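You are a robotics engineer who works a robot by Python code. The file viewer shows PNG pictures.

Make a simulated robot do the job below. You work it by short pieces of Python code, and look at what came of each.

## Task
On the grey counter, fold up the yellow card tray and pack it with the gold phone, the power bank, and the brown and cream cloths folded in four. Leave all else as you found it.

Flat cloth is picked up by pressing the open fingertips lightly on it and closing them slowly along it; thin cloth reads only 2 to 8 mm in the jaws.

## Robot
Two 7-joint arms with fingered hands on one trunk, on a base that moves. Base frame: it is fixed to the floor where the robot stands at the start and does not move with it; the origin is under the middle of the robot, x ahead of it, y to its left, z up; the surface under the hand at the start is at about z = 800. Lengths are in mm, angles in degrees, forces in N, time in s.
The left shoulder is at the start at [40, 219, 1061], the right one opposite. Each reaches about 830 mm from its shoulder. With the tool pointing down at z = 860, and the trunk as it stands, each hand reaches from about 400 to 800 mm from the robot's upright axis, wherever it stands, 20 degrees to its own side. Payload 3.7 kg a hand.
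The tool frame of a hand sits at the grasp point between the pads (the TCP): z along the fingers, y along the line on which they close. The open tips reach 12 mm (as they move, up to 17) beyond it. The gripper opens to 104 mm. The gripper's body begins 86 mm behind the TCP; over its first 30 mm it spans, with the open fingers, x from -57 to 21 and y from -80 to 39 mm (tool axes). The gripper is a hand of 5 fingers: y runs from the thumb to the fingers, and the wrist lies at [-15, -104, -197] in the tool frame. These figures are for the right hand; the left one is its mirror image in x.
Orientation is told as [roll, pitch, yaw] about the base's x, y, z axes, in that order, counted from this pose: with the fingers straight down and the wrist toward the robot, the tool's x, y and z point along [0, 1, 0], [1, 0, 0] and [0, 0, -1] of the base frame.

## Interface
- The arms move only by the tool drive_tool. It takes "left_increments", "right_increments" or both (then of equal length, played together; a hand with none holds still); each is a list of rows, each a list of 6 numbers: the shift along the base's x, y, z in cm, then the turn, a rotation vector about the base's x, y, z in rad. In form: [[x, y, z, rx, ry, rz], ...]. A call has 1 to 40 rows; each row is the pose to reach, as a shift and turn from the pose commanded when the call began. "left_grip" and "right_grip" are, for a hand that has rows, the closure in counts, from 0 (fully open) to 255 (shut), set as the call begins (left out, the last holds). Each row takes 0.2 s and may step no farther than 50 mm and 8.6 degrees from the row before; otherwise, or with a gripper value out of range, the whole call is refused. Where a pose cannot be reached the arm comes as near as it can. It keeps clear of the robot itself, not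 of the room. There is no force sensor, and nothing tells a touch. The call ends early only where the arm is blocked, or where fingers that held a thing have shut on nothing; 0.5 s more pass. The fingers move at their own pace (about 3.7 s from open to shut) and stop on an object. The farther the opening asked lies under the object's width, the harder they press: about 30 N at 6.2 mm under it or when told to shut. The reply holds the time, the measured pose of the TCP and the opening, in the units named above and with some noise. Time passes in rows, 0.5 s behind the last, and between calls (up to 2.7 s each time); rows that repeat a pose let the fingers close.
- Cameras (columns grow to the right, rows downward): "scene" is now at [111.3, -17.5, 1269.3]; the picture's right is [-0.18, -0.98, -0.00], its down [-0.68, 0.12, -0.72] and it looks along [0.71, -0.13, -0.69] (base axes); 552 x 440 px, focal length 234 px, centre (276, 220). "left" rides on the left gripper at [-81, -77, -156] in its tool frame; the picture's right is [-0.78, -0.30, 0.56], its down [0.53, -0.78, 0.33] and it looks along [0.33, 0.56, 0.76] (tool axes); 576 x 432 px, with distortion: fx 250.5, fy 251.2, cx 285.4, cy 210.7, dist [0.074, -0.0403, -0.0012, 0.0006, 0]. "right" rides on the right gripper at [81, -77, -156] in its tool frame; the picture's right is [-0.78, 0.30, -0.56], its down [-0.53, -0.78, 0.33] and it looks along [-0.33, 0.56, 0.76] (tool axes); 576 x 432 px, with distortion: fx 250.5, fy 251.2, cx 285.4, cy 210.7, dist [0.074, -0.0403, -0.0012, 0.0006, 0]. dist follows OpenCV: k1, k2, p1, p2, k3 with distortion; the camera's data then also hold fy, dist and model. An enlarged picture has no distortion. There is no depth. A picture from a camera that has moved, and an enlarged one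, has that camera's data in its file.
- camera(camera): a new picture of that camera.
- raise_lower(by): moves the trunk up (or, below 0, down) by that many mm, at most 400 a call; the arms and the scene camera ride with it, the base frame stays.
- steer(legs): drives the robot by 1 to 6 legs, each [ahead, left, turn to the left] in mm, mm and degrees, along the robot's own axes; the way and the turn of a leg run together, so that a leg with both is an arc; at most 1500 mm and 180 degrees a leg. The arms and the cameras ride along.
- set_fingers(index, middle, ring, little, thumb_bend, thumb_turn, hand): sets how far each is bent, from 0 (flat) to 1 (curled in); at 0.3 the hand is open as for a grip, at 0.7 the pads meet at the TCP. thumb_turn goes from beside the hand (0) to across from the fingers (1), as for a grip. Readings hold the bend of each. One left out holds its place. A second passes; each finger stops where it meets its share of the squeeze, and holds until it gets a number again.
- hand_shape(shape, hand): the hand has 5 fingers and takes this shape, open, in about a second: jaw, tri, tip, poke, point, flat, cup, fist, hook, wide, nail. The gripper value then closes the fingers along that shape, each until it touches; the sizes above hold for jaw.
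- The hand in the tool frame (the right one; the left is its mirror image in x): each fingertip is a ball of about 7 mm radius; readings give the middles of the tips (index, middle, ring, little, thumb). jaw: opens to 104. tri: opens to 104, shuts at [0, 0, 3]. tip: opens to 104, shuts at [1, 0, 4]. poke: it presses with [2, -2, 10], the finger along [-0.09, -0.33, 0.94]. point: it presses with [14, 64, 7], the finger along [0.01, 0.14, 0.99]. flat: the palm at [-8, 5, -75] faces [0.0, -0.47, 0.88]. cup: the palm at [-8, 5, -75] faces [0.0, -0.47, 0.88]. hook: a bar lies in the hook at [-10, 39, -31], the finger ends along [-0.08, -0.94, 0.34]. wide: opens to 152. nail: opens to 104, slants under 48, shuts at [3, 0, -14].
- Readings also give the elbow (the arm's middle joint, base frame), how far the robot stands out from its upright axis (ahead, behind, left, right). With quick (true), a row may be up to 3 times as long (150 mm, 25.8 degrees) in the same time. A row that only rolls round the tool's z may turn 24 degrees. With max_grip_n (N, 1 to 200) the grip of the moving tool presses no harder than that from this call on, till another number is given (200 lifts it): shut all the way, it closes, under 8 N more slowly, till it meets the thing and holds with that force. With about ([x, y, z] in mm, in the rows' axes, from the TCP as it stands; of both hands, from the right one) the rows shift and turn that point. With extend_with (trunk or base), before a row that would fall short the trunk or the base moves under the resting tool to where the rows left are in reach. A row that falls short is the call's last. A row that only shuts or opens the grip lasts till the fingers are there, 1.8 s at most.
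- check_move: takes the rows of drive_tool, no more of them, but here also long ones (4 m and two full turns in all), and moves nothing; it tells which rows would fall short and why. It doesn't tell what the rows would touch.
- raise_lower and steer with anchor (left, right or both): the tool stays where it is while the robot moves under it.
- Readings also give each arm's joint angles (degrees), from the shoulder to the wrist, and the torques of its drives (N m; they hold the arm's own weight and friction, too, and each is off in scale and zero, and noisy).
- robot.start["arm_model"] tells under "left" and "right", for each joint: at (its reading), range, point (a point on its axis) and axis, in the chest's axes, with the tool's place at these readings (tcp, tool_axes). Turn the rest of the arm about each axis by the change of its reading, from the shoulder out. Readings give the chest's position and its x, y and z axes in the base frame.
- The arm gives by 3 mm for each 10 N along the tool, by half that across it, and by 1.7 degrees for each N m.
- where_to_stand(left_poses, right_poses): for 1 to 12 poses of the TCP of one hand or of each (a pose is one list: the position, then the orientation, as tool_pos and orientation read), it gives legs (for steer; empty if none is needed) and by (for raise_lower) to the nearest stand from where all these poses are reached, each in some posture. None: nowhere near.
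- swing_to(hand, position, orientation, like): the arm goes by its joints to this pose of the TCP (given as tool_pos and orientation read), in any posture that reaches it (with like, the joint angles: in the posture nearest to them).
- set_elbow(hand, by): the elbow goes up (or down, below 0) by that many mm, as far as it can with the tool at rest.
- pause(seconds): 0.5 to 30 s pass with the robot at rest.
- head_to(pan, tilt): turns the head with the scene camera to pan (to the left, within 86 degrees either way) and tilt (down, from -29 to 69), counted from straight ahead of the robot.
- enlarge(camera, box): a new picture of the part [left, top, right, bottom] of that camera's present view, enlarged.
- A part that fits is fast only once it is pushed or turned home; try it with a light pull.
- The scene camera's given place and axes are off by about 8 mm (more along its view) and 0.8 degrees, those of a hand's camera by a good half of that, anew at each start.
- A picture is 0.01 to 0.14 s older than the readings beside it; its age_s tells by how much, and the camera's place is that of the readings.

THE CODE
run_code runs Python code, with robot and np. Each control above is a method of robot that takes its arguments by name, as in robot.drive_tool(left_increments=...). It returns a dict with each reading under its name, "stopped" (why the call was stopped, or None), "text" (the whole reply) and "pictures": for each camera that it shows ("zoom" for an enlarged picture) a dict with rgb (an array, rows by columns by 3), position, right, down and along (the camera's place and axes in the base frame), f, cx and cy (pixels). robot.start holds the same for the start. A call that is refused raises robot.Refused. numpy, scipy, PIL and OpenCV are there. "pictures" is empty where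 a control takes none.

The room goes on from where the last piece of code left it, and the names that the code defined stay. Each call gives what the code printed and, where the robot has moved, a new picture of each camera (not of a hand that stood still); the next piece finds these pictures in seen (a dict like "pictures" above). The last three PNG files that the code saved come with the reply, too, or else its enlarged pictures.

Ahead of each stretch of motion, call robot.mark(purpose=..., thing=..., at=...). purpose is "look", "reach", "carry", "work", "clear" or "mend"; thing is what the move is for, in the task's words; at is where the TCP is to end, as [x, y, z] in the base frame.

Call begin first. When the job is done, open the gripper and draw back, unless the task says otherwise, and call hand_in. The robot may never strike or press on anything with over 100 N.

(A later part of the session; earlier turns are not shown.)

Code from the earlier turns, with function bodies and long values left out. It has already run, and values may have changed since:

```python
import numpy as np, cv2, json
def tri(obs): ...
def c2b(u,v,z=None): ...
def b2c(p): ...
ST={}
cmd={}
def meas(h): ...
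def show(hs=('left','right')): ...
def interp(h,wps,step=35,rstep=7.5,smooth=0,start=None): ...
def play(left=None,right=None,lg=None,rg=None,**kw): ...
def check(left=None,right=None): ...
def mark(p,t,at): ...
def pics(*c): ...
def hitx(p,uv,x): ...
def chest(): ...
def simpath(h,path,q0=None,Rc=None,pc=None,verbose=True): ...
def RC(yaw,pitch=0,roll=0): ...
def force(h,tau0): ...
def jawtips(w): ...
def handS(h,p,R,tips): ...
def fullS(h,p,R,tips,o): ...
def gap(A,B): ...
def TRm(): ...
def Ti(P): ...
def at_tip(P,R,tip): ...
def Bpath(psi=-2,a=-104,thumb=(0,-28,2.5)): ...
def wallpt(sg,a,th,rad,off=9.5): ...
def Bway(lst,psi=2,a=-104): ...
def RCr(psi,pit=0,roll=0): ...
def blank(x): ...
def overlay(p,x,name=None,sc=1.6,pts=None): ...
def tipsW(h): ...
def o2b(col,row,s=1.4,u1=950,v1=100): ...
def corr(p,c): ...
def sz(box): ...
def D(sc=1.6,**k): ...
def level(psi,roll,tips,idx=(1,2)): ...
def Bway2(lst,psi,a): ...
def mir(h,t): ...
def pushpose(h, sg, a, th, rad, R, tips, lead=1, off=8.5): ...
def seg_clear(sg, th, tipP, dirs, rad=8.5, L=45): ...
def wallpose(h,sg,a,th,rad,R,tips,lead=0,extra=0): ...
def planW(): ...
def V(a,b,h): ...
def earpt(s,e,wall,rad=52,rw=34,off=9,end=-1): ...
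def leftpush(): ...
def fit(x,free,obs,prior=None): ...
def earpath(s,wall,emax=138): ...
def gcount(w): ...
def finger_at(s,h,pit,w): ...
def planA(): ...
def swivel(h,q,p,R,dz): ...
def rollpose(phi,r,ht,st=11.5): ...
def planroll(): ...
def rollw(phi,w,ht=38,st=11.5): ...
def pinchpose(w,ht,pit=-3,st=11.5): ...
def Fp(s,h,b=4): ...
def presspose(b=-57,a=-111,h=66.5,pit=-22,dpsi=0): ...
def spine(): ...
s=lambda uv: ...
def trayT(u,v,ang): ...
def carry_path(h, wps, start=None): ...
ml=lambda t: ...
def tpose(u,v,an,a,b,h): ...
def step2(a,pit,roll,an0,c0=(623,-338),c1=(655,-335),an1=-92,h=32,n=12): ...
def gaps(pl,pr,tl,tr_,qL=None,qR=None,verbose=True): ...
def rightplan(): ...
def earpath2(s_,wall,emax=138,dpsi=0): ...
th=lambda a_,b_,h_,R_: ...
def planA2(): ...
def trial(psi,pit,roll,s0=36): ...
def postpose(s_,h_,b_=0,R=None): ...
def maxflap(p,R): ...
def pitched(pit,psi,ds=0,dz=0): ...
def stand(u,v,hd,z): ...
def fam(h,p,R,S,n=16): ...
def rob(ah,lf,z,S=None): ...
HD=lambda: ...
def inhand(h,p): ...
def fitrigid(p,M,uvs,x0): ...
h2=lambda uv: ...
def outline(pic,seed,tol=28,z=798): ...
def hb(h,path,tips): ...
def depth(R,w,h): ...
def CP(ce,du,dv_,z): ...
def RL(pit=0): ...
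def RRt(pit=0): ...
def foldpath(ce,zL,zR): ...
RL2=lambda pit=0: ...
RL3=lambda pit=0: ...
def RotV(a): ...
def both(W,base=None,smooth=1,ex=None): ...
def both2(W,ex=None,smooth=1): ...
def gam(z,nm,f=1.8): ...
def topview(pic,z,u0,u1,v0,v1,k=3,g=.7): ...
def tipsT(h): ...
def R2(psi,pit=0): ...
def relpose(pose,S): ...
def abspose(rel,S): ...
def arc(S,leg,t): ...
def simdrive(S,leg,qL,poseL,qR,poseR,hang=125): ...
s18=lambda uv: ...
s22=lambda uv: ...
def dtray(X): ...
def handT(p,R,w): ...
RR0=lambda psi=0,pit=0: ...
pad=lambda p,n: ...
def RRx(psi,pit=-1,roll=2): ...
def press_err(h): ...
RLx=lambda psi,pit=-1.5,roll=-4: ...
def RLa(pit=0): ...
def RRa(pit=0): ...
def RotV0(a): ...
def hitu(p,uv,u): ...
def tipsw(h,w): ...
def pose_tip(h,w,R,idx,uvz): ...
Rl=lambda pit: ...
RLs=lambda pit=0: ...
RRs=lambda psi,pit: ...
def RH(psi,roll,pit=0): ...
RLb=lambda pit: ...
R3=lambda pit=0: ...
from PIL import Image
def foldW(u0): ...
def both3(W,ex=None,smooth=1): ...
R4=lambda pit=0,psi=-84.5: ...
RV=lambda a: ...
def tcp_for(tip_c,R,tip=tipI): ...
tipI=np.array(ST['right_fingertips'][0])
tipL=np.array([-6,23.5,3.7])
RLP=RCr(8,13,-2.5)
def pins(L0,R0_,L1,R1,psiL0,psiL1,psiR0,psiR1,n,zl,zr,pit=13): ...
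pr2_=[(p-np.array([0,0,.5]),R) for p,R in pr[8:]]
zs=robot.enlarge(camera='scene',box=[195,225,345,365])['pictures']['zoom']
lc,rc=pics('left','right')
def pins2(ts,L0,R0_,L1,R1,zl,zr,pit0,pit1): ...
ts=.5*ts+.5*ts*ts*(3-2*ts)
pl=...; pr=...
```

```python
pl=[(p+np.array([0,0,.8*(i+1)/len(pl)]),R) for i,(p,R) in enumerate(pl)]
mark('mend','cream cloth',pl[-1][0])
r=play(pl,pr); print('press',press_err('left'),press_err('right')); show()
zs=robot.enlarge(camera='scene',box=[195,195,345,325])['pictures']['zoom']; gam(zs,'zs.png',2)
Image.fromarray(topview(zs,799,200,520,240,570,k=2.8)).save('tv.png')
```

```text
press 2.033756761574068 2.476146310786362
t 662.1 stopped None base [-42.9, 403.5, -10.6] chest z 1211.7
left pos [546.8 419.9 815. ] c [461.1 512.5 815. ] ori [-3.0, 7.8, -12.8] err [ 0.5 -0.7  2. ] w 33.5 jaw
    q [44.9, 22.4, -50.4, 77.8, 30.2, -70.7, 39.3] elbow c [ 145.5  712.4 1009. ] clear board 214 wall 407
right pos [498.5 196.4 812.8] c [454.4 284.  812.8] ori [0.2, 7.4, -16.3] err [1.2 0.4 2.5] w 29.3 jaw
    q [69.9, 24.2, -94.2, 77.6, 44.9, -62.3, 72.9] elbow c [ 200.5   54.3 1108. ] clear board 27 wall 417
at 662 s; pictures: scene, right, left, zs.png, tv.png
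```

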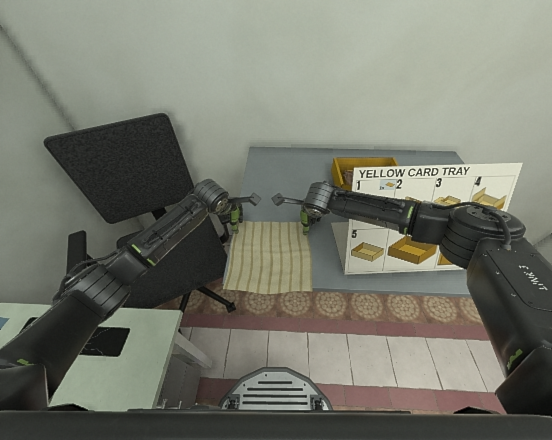

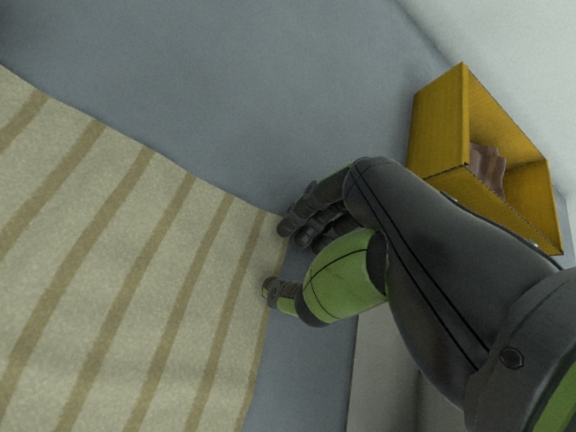

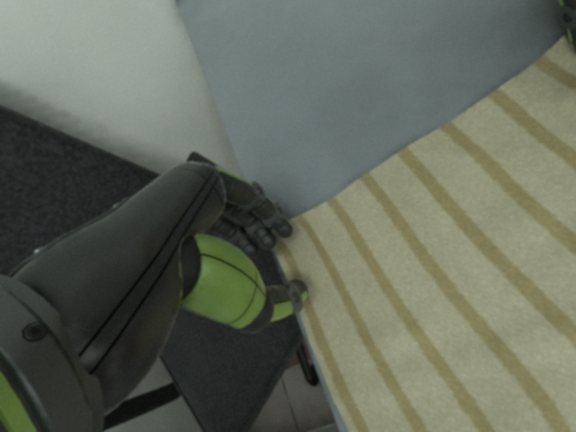

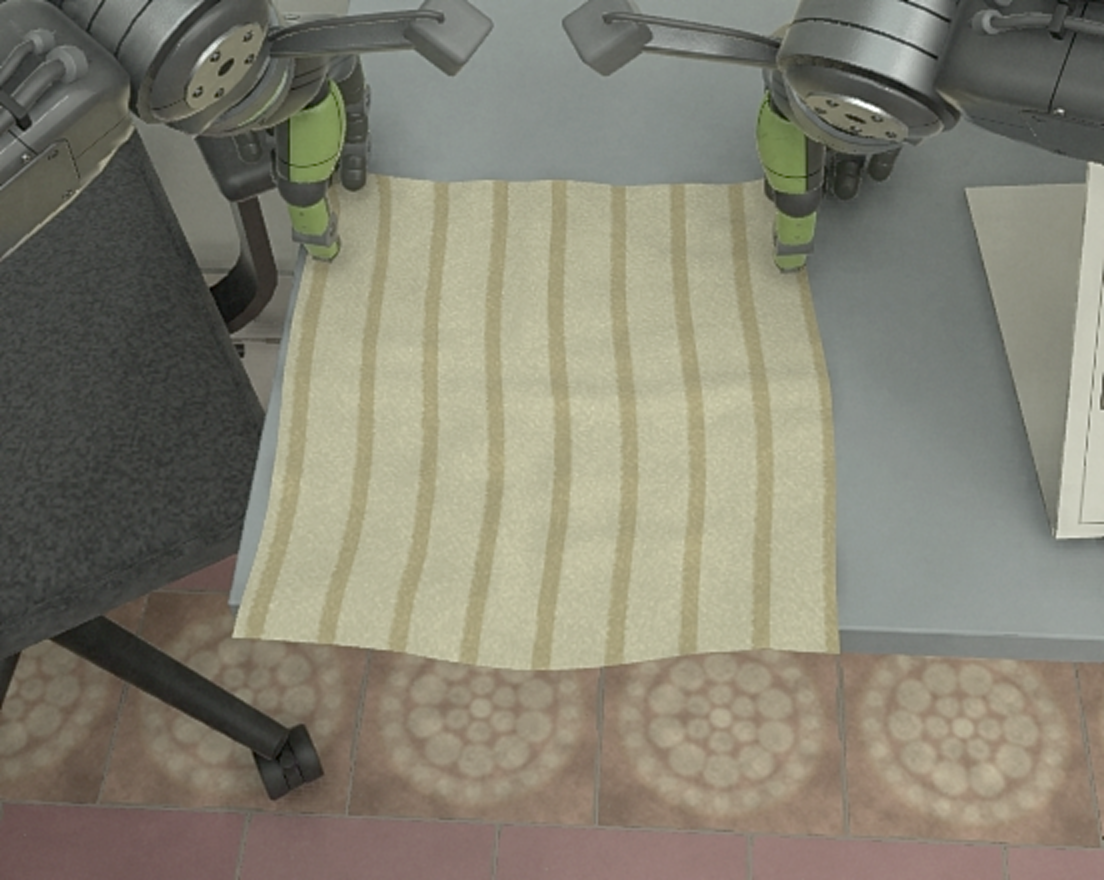

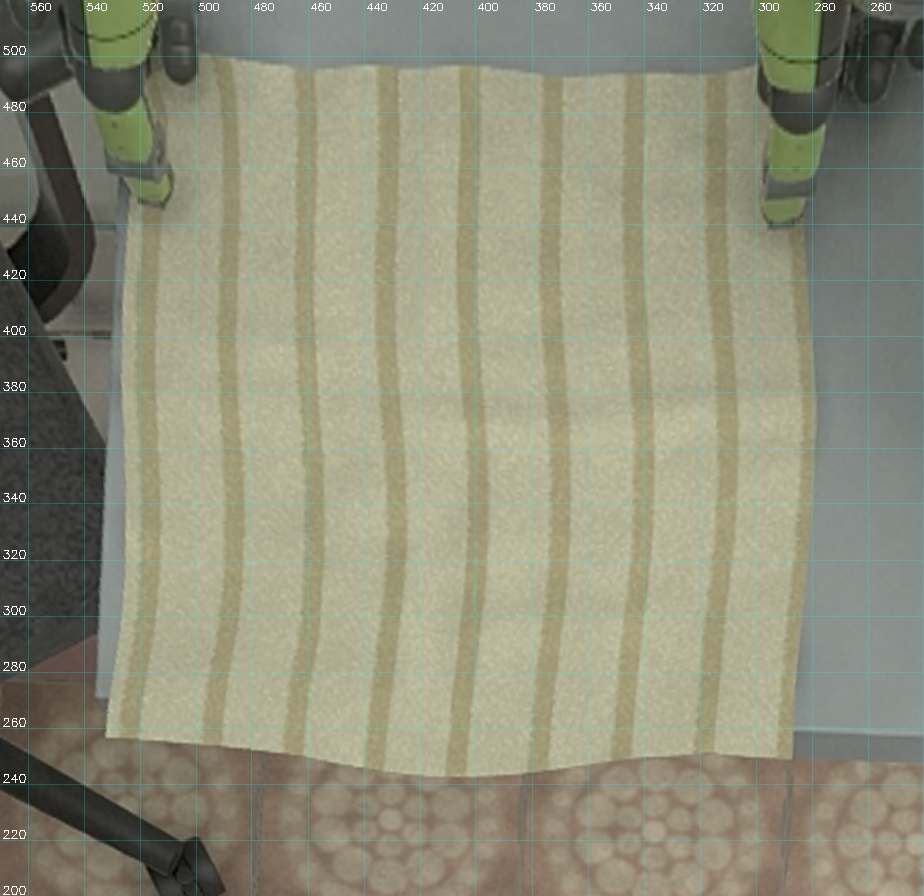

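```python
PSI=-2.; EU=np.array([np.cos(np.radians(PSI)),np.sin(np.radians(PSI))]); EV=np.array([-EU[1],EU[0]])
RLm=RCr(-2,-1.7,-3); RRm=RCr(-2,-0.3,3)
L0=c2b(370,505.5,808.4); R0p=c2b(363.3,294.5,805.8)
up=np.array([0,0,1.])
pl=interp('left',[(cmd['left'][0]+c2b(-6,0,16),None,1),(L0+c2b(18,0,26),RLm,4),(L0+10*up,None,2),(L0,None,2)],smooth=1)
pr=interp('right',[(cmd['right'][0]+c2b(-6,2,16),None,1),(R0p+c2b(18,0,26),RRm,4),(R0p+10*up,None,2),(R0p,None,2)],smooth=1)
check(left=pl,right=pr); gaps(pl,pr,jawtips(36),jawtips(36)); print(hb('right',pr,jawtips(36)))
mark('reach','cream cloth',L0)
r=play(pl,pr,lg=gcount(36),rg=gcount(36)); print('press',press_err('left'),press_err('right'),ST['left_width'],ST['right_width'])
for h in('left','right'):
    P,R=meas(h); print(h,[b2c(P+R@np.array(t)).round(1).tolist() for t in ST[h+'_fingertips']])
lc,rc=pics('left','right')
Image.fromarray(topview(lc,800,220,520,240,570,k=2.8)).save('tl.png')
Image.fromarray(topview(rc,797.5,220,520,240,570,k=2.8)).save('tr.png')
```

```text
left every row is in reach
left fingertips at the last pose, as now bent (base frame): [[479.0, 418.0, 805.0], [481.0, 435.0, 804.0], [485.0, 451.0, 807.0], [490.0, 467.0, 820.0], [433.0, 435.0, 804.0]]
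right every row is in reach
right fingertips at the last pose, as now bent (base frame): [[434.0, 224.0, 802.0], [430.0, 207.0, 802.0], [428.0, 192.0, 804.0], [426.0, 176.0, 815.0], [389.0, 228.0, 802.0]]
left end q [ 29.8  31.7 -52.7 105.1  13.6 -71.6  55. ] elbow c [ 74.6 760.1 976.7] min board 212 wall 415 err 0.1
right end q [ 64.   33.8 -98.1 103.6  23.8 -67.2  91.3] elbow c [ 166.9    8.1 1090. ] min board 29 wall 424 err 0.1
gaps [-4, -5, -5, -6, -6, -7, -7, -7, -7]
29.16486657713793
press 3.800000000000068 4.100000000000023 38.0 34.6
left [[395.2, 498.2, 809.5], [395.9, 514.9, 807.7], [396.3, 531.3, 811.4], [398.0, 547.5, 823.4], [345.3, 506.3, 808.3]]
right [[389.4, 299.8, 806.0], [387.9, 283.0, 804.5], [388.6, 266.4, 808.2], [388.3, 251.1, 820.0], [338.3, 295.1, 806.5]]
at 664 s; pictures: scene, right, left, tl.png, tr.png
```

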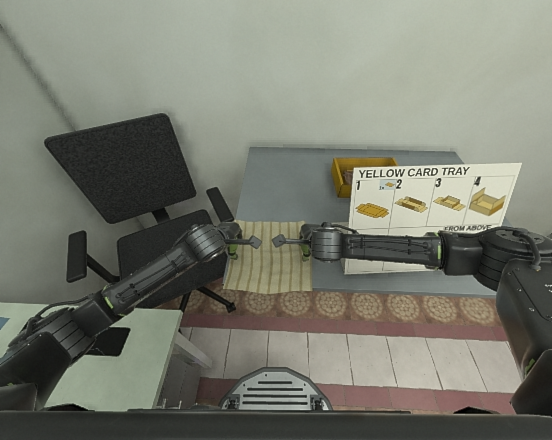

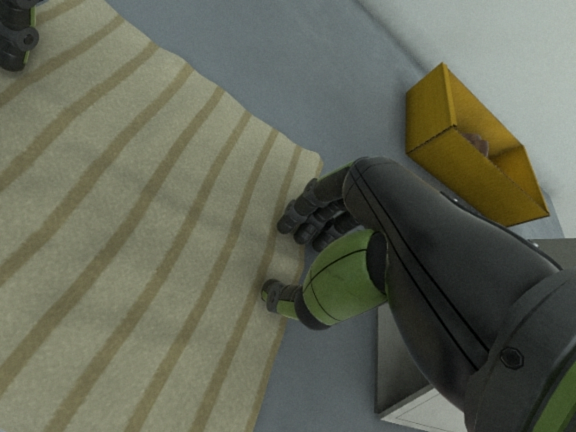

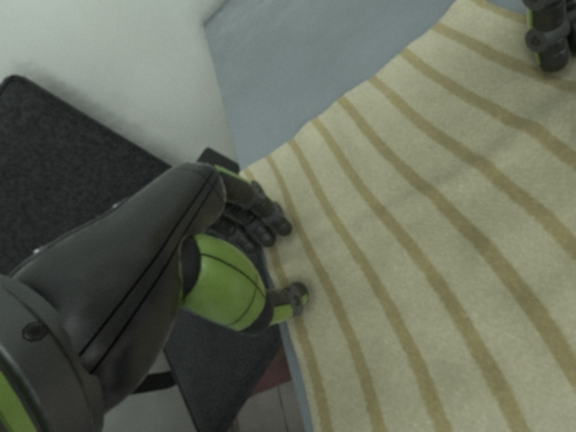

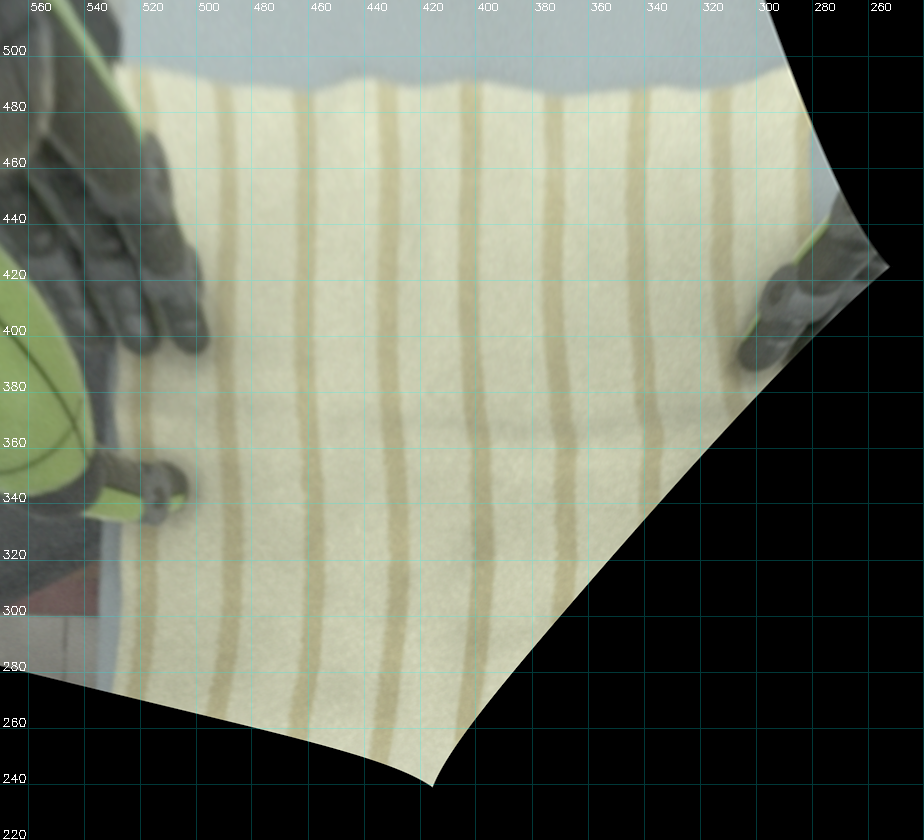

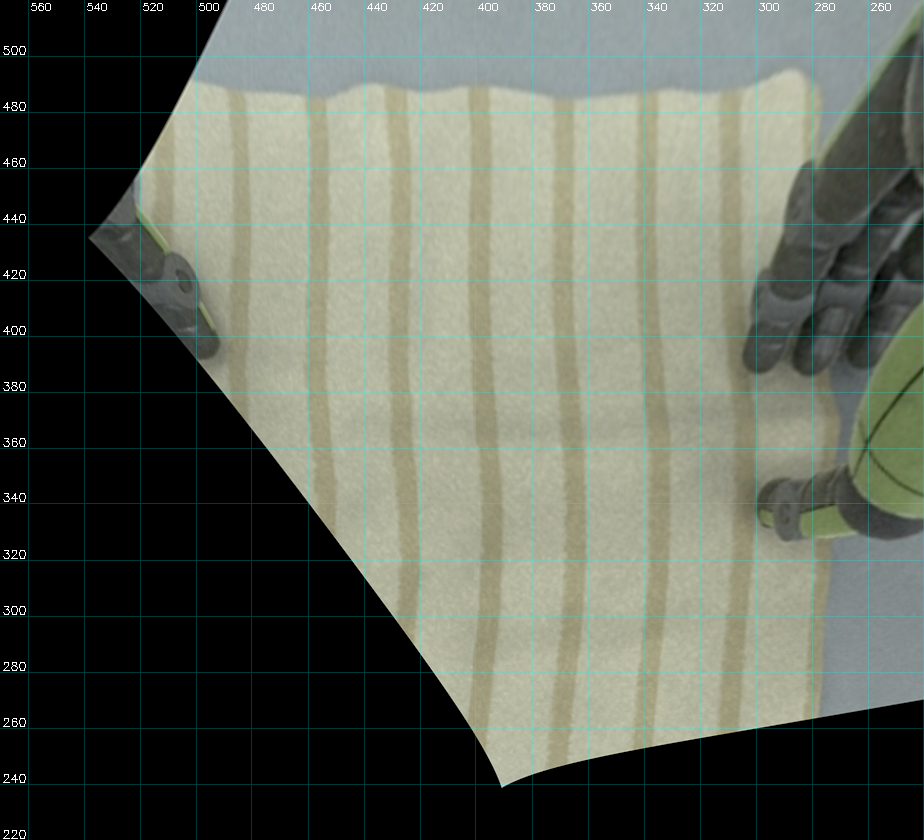

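```python
ps,pl,pr=pics('scene','left','right')
gam(ps,'a.png');gam(pl,'b.png');gam(pr,'c.png')
for h in('left','right'): print(h,b2c(meas(h)[0]).round(1),ST[h+'_width'],np.round(ST[h+'_fingertips'],1))
print(ST['head pan, tilt'])
```

```text
left [370.4 505.1 812.2] 38.0 [[ -5.9  25.    3.7]
 [ 10.9  25.1   4.6]
 [ 27.1  25.1   0. ]
 [ 42.6  26.6 -12.9]
 [  0.6 -25.2   3.2]]
right [363.6 294.5 809.9] 34.6 [[  6.1  25.5   4.4]
 [-10.8  24.7   5. ]
 [-27.2  26.    0.4]
 [-41.8  26.4 -12.2]
 [ -0.5 -25.3   3.2]]
[0.1, 49.9]
at 664 s; pictures: a.png, b.png, c.png
```

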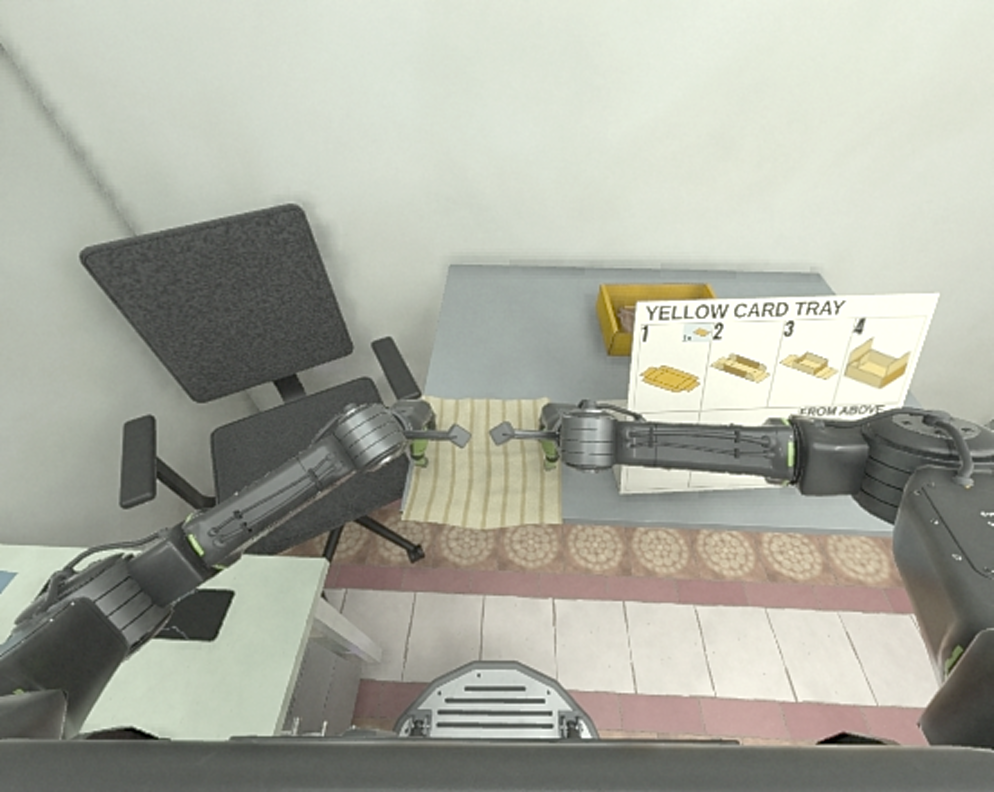

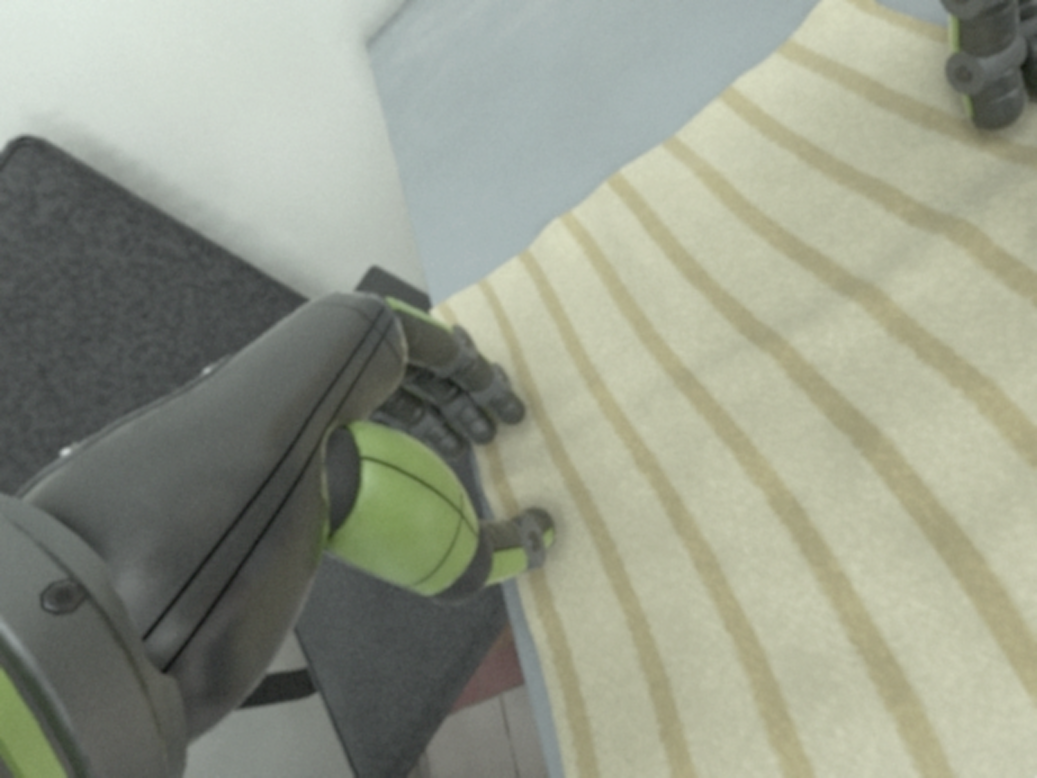

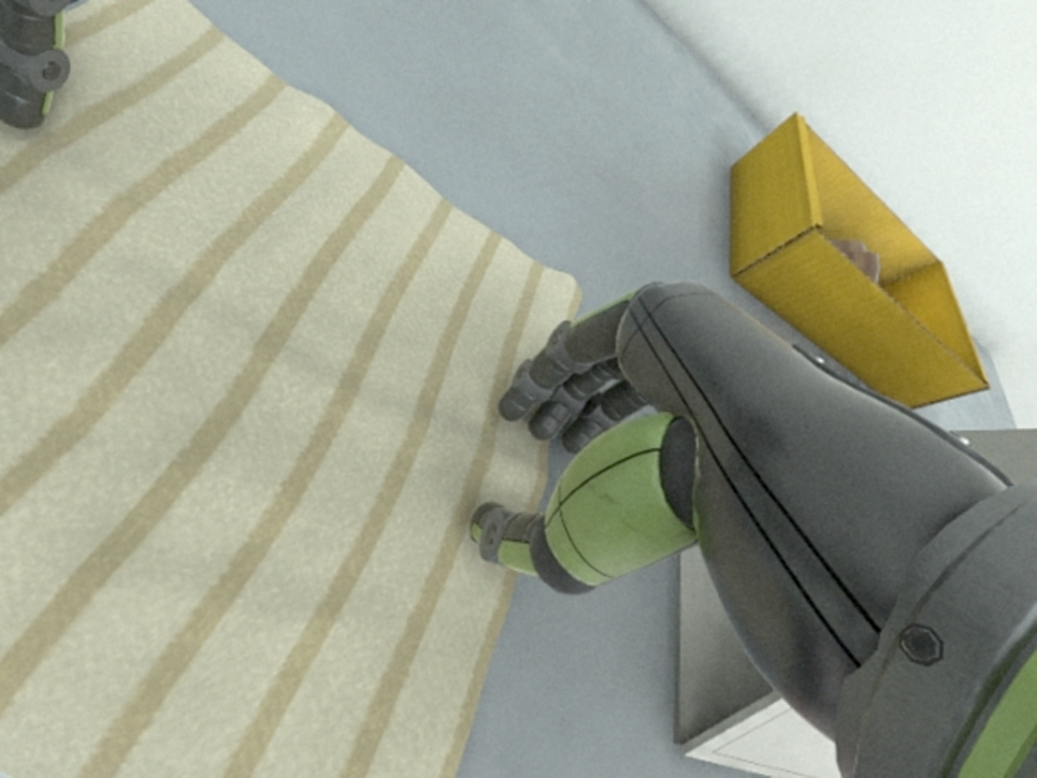

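```python
mark('work','cream cloth',cmd['left'][0])
r=play([cmd['left']]*3,[cmd['right']]*3,lg=gcount(18),rg=gcount(18))
pl,pr=pics('left','right')
for h in('left','right'): print(h,b2c(meas(h)[0]).round(1),press_err(h),ST[h+'_width'],np.round(ST[h+'_fingertips'],1).tolist())
zl=robot.enlarge(camera='left',box=[220,170,400,340])['pictures']['zoom']
zr=robot.enlarge(camera='right',box=[176,170,356,340])['pictures']['zoom']
gam(zl,'a.png',1.2);gam(zr,'b.png',1.2)
```

```text
left [371.  505.1 810.8] 2.3999999999999773 12.2 [[-6.1, 11.2, 2.1], [11.5, 11.2, 2.9], [26.6, 8.8, 0.5], [43.4, 11.1, -11.9], [-1.5, -7.8, 1.0]]
right [364.8 294.2 807.6] 1.8000000000000682 13.0 [[6.2, 8.0, 2.0], [-11.2, 12.2, 1.3], [-27.3, 9.2, 0.3], [-41.9, 9.5, -11.7], [0.5, -7.7, 0.8]]
at 666 s; pictures: scene, right, left, a.png, b.png
```

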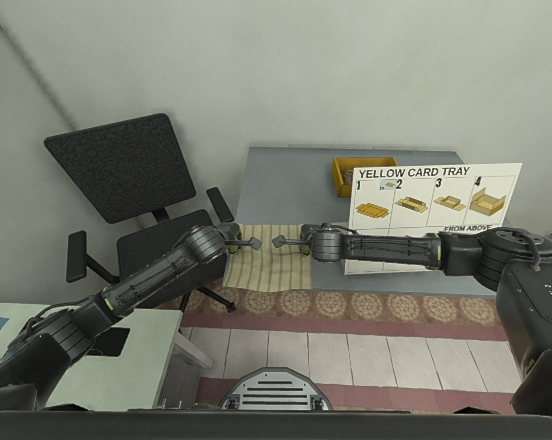

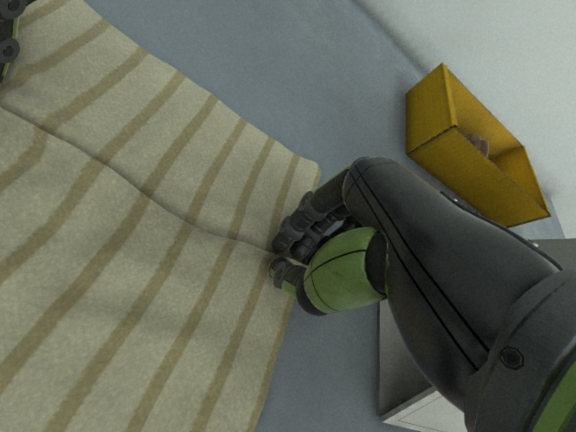

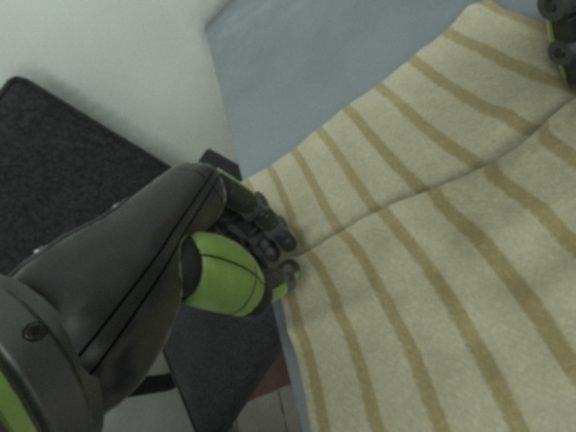

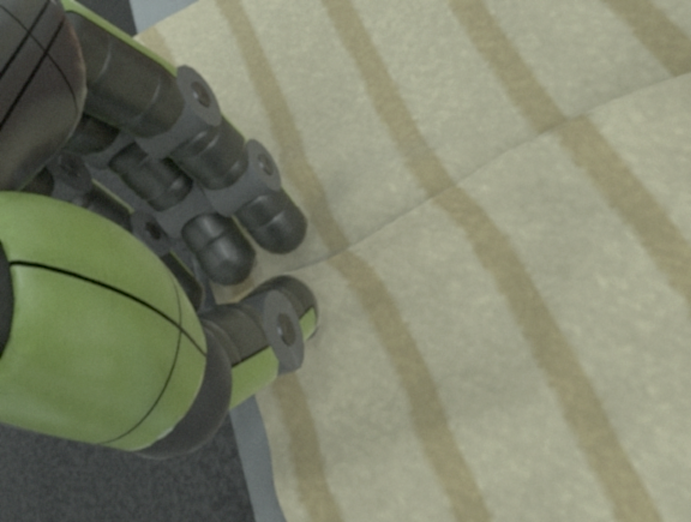

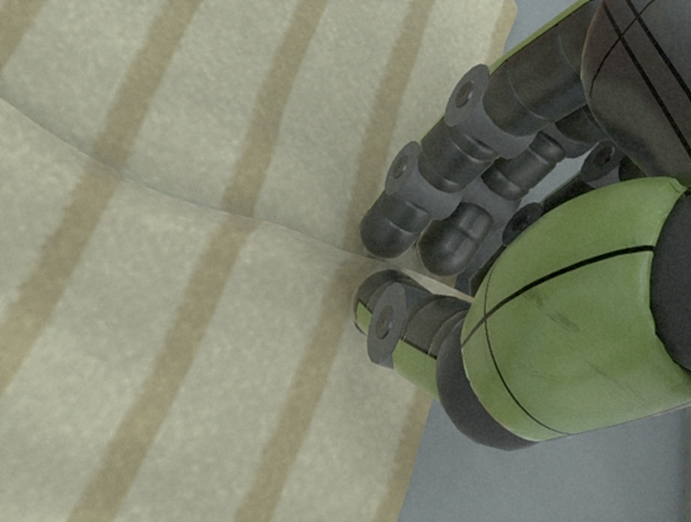

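```python
r=play([cmd['left']]*3,[cmd['right']]*3,lg=255,rg=255)
for h in('left','right'):
    t=np.array(ST[h+'_fingertips']); print(h,b2c(meas(h)[0]).round(1),press_err(h),ST[h+'_width'],t.round(1).tolist(),'gap',t[0,1]-t[4,1],t[1,1]-t[4,1])
zl=robot.enlarge(camera='left',box=[220,170,400,340])['pictures']['zoom']
zr=robot.enlarge(camera='right',box=[176,170,356,340])['pictures']['zoom']
gam(zl,'a.png',1.2);gam(zr,'b.png',1.2)
```

```text
left [370.7 504.8 810.7] 2.300000000000068 6.8 [[-6.3, 9.6, 2.6], [10.3, 6.4, 2.4], [26.5, 4.9, -0.6], [42.5, 6.9, -12.1], [-1.9, -1.8, -0.4]] gap 11.4 8.200000000000001
right [364.6 294.9 808.1] 2.300000000000068 4.6 [[5.3, 5.5, 2.7], [-11.2, 6.9, 1.1], [-27.5, 4.3, -0.2], [-42.8, 5.5, -13.0], [-0.9, -4.7, 1.3]] gap 10.2 11.600000000000001
at 668 s; pictures: scene, right, left, a.png, b.png
```

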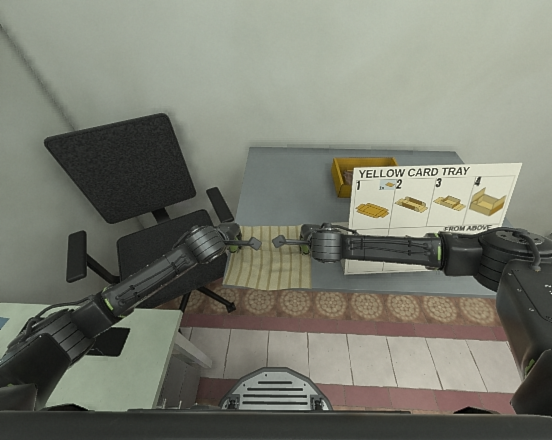

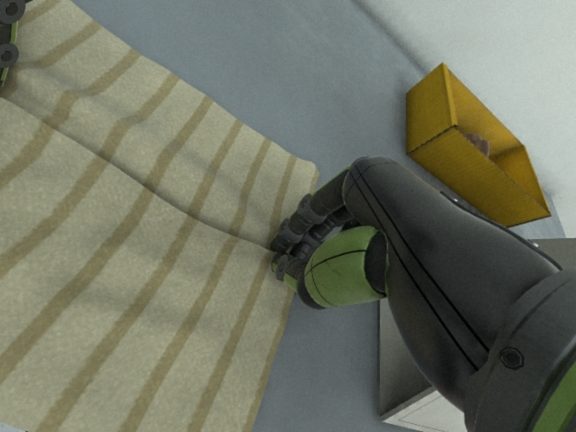

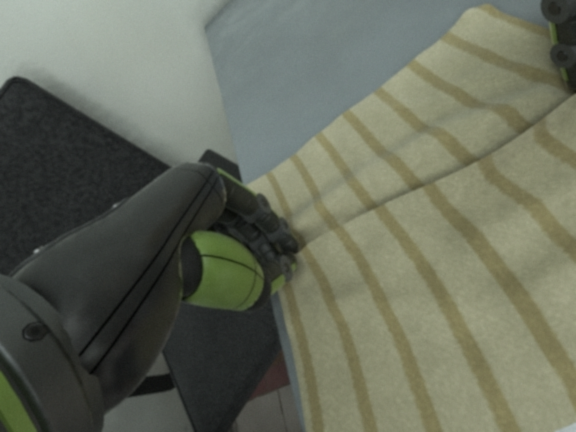

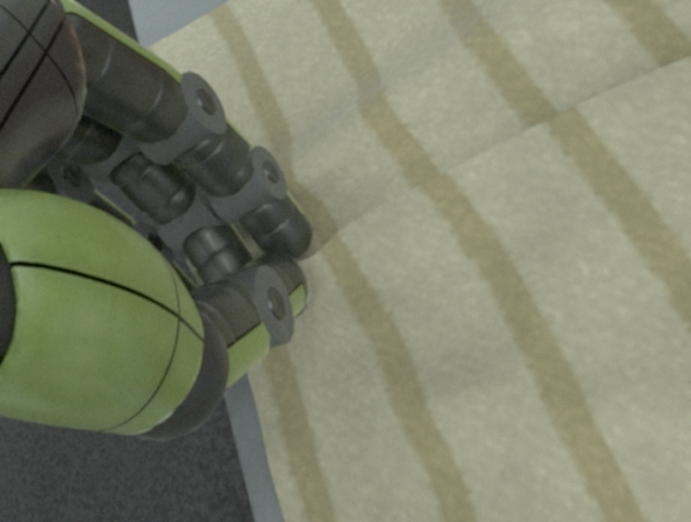

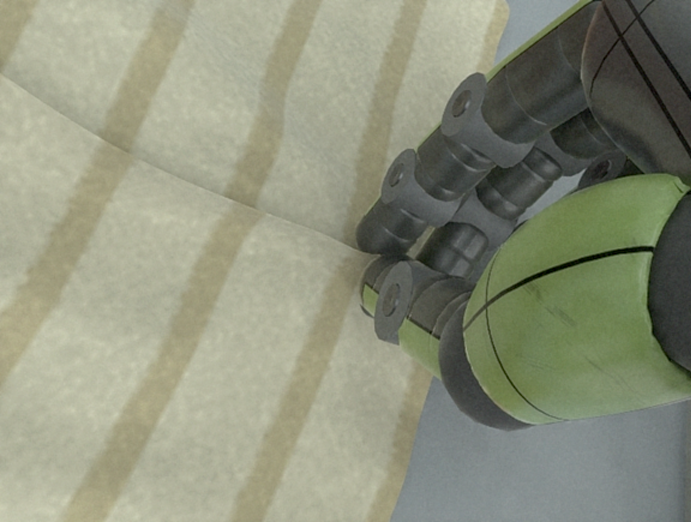

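```python
def pgap(h):
    t=np.array(ST[h+'_fingertips']); return round(t[0,1]-t[4,1],1),round(t[1,1]-t[4,1],1)
B0={'left':cmd['left'],'right':cmd['right']}
W=[(0,0,10,0,2),(0,0,30,-1,2),(4,0,70,-2,3),(14,0,108,-3,3),(44,0,131,-4,3),(90,0,134,-4,4)]
pl_,pr_=both3(W)
print('board',hb('right',pr_,jawtips(0)))
check(pl_,pr_)
mark('work','cream cloth',pl_[-1][0])
r=play(pl_[:4],pr_[:4])
print(pgap('left'),pgap('right'))
if max(pgap('left'))>9.3 and max(pgap('right'))>9.3:
    r=play(pl_[4:],pr_[4:])
    print(pgap('left'),pgap('right'))
show()
ps,pl,pr=pics('scene','left','right')
z=robot.enlarge(camera='scene',box=[190,160,370,310])['pictures']['zoom']; gam(z,'a.png',1.3)
```

```text
board 30.817759822577266
left every row is in reach
left fingertips at the last pose, as now bent (base frame): [[552.0, 402.0, 941.0], [554.0, 419.0, 940.0], [555.0, 435.0, 941.0], [560.0, 451.0, 952.0], [541.0, 410.0, 942.0]]
right every row is in reach
right fingertips at the last pose, as now bent (base frame): [[506.0, 208.0, 936.0], [503.0, 192.0, 937.0], [496.0, 177.0, 938.0], [494.0, 160.0, 950.0], [494.0, 205.0, 938.0]]
(np.float64(11.4), np.float64(9.3)) (np.float64(10.6), np.float64(9.6))
(np.float64(11.4), np.float64(9.3)) (np.float64(10.6), np.float64(9.6))
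t 672.4 stopped None base [-42.9, 403.5, -10.6] chest z 1211.0
left pos [545.3 410.1 941.8] c [461.4 502.6 941.8] ori [-3.2, -5.8, -12.4] err [ 1.5 -0.  -0.6] w 4.8 jaw
    q [47.8, 27.0, -46.8, 99.5, 24.5, -80.5, 46.6] elbow c [ 149.3  736.5 1028.1] clear board 217 wall 429
right pos [499.3 203.8 939.7] c [453.8 291.4 939.7] ori [3.0, -4.2, -12.6] err [ 0.5 -0.1 -0.1] w 2.5 jaw
    q [79.1, 32.7, -90.6, 98.5, 40.3, -69.4, 78.2] elbow c [ 194.    12.6 1159. ] clear board 29 wall 435
at 673 s; pictures: scene, right, left, a.png
```

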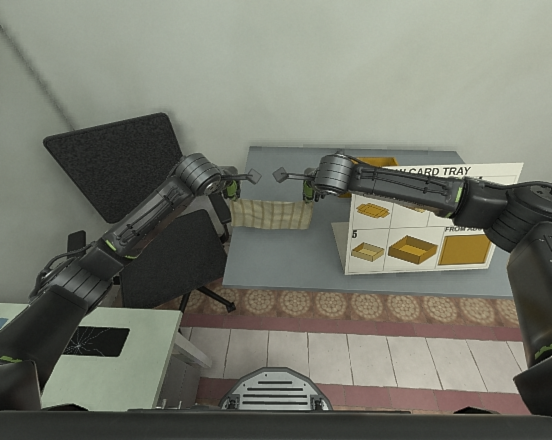

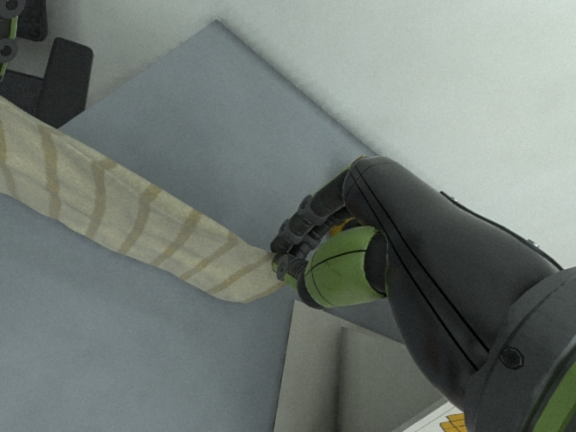

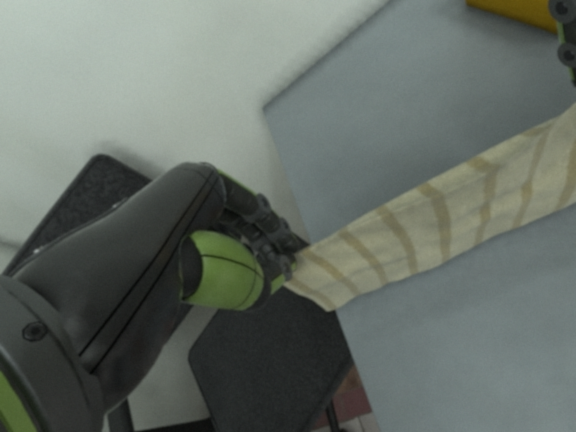

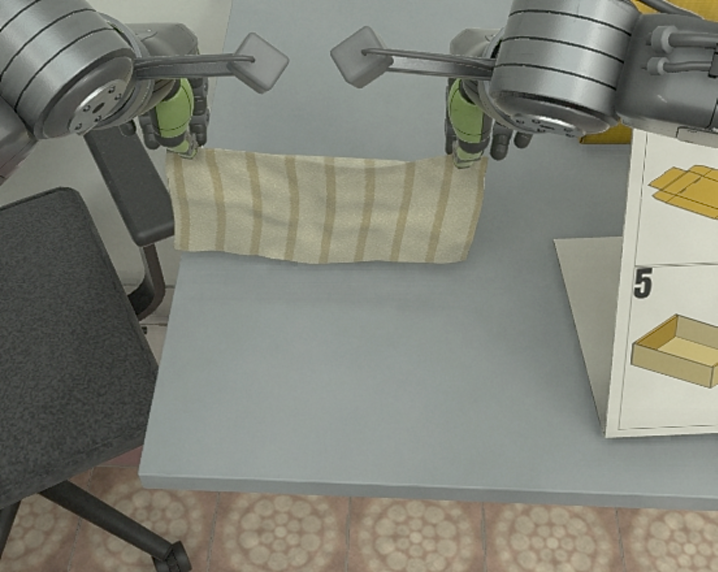

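```python
zl=robot.enlarge(camera='left',box=[250,120,450,340])['pictures']['zoom']
zr=robot.enlarge(camera='right',box=[120,150,320,340])['pictures']['zoom']
gam(zl,'b.png',1.3);gam(zr,'c.png',1.3)
print(z['rgb'].shape,zl['rgb'].shape,zr['rgb'].shape)
X,res=tri([(z,np.array([176,249])/1.3),(pl,[330,310])]); print('left near corner',b2c(X),res)
X,res=tri([(z,np.array([467,262])/1.3),(pr,[243,303])]); print('right near corner',b2c(X),res)
```

```text
(440, 552, 3) (435, 576, 3) (435, 576, 3)
left near corner [444.7 520.4 842.6] [1.4 1.4]
right near corner [437.9 280.1 838.5] [5.6 5.6]
at 673 s; pictures: b.png, c.png
```

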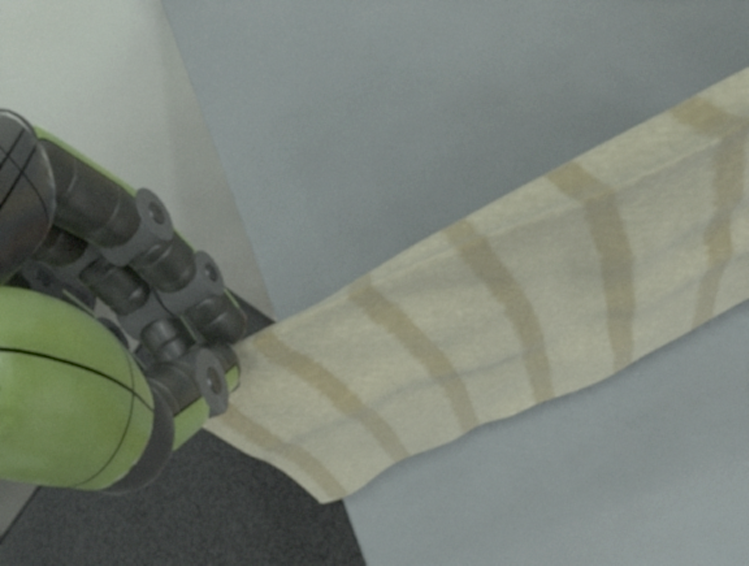

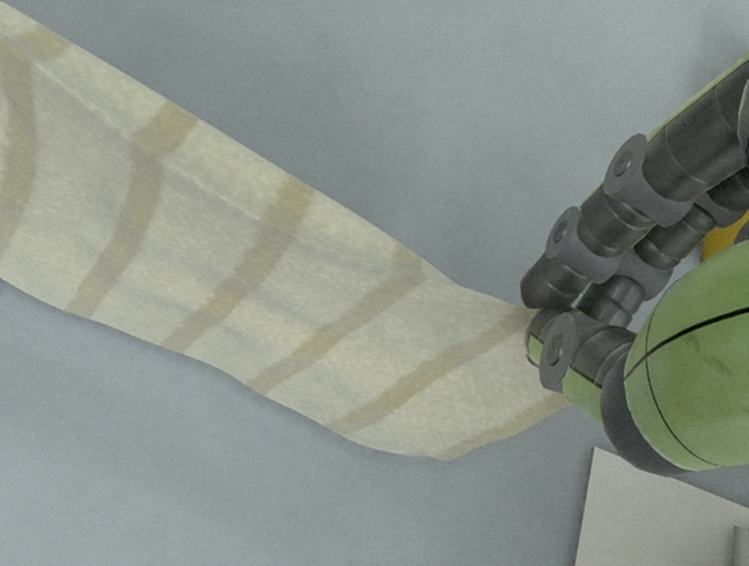

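```python
B0={'left':cmd['left'],'right':cmd['right']}
W=[(-12,0,-16,-2,2),(-38,-2,-34,-7,2),(-78,-4,-57,-13,3),(-116,-6,-83,-19,3),(-146,-7,-107,-24,3),(-162,-7,-119,-26,2)]
pl_,pr_=both3(W)
print('board',hb('right',pr_,jawtips(0)), b2c(pl_[-1][0]),b2c(pr_[-1][0]))
check(pl_,pr_)
mark('work','cream cloth',pl_[-1][0])
r=play(pl_,pr_)
print(pgap('left'),pgap('right'))
show()
ps,pl,pr=pics('scene','left','right')
z=robot.enlarge(camera='scene',box=[190,180,370,330])['pictures']['zoom']; gam(z,'a.png',1.3)
```

```text
board 29.639740716965008 [297.8 501.  823.4] [291.1 290.  820.8]
left every row is in reach
left fingertips at the last pose, as now bent (base frame): [[392.0, 430.0, 826.0], [395.0, 447.0, 824.0], [394.0, 464.0, 824.0], [394.0, 481.0, 834.0], [382.0, 438.0, 822.0]]
right every row is in reach
right fingertips at the last pose, as now bent (base frame): [[347.0, 235.0, 820.0], [342.0, 221.0, 821.0], [336.0, 205.0, 820.0], [328.0, 190.0, 831.0], [335.0, 233.0, 817.0]]
(np.float64(11.7), np.float64(9.6)) (np.float64(10.6), np.float64(9.6))
t 676.6 stopped None base [-42.9, 403.5, -10.6] chest z 1211.9
left pos [384.4 437.9 823.1] c [298.2 500.6 823.1] ori [-3.0, -32.0, -12.7] err [ 0.3 -0.5 -0.3] w 4.8 jaw
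    q [5.5, 37.9, -57.1, 120.2, -41.2, -59.7, 80.0] elbow c [-38.1 788.1 953.8] clear board 277 wall 627
right pos [338.8 231.9 821. ] c [290.9 289.8 821. ] ori [3.0, -30.3, -12.4] err [-0.3 -0.2  0.2] w 2.5 jaw
    q [50.9, 36.1, -110.8, 119.6, -28.1, -89.8, 111.0] elbow c [ 124.9   -4.4 1037.8] clear board 85 wall 634
at 677 s; pictures: scene, right, left, a.png
```

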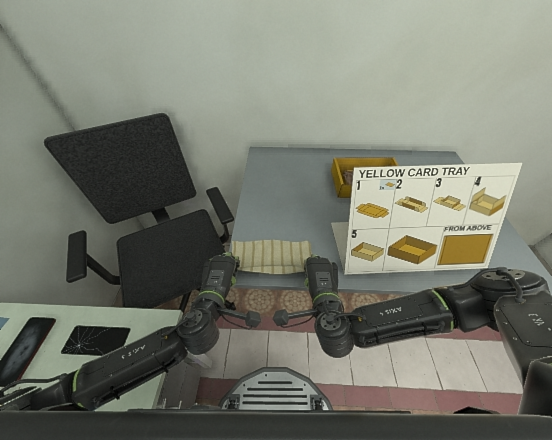

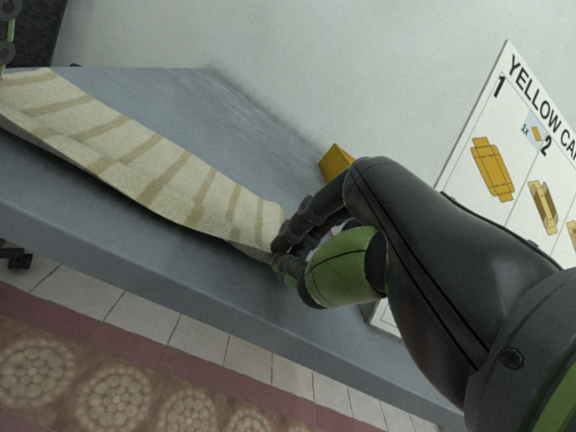

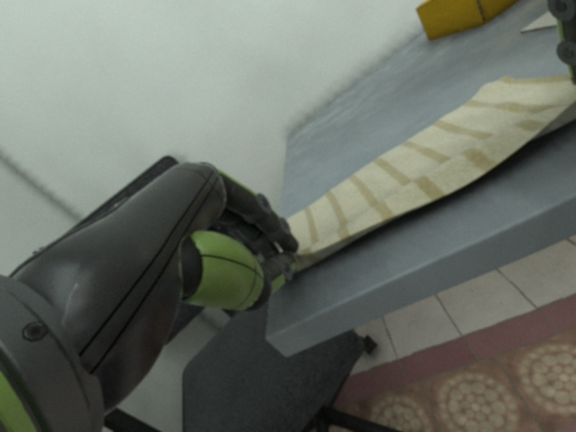

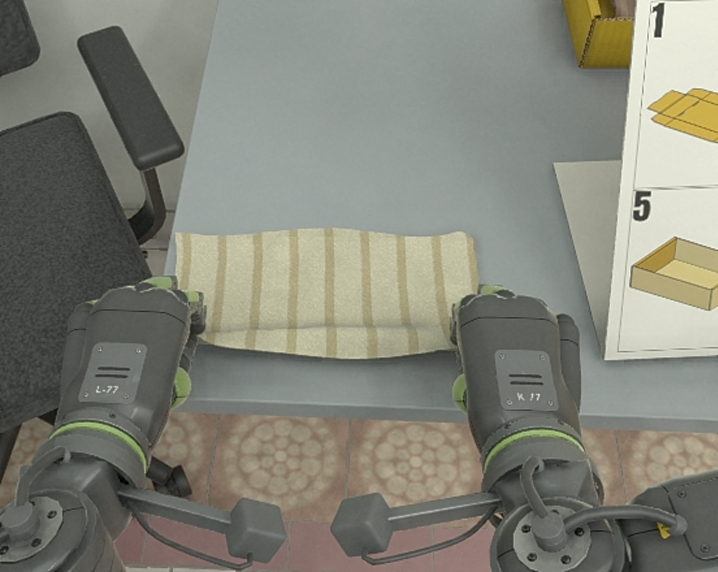

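```python
Image.fromarray(topview(z,803,230,450,250,560,3)).save('a.png')
zl=robot.enlarge(camera='left',box=[270,40,576,300])['pictures']['zoom']
zr=robot.enlarge(camera='right',box=[0,40,306,300])['pictures']['zoom']
gam(zl,'b.png',1.6);gam(zr,'c.png',1.6)
```

```text
at 677 s; pictures: a.png, b.png, c.png
```

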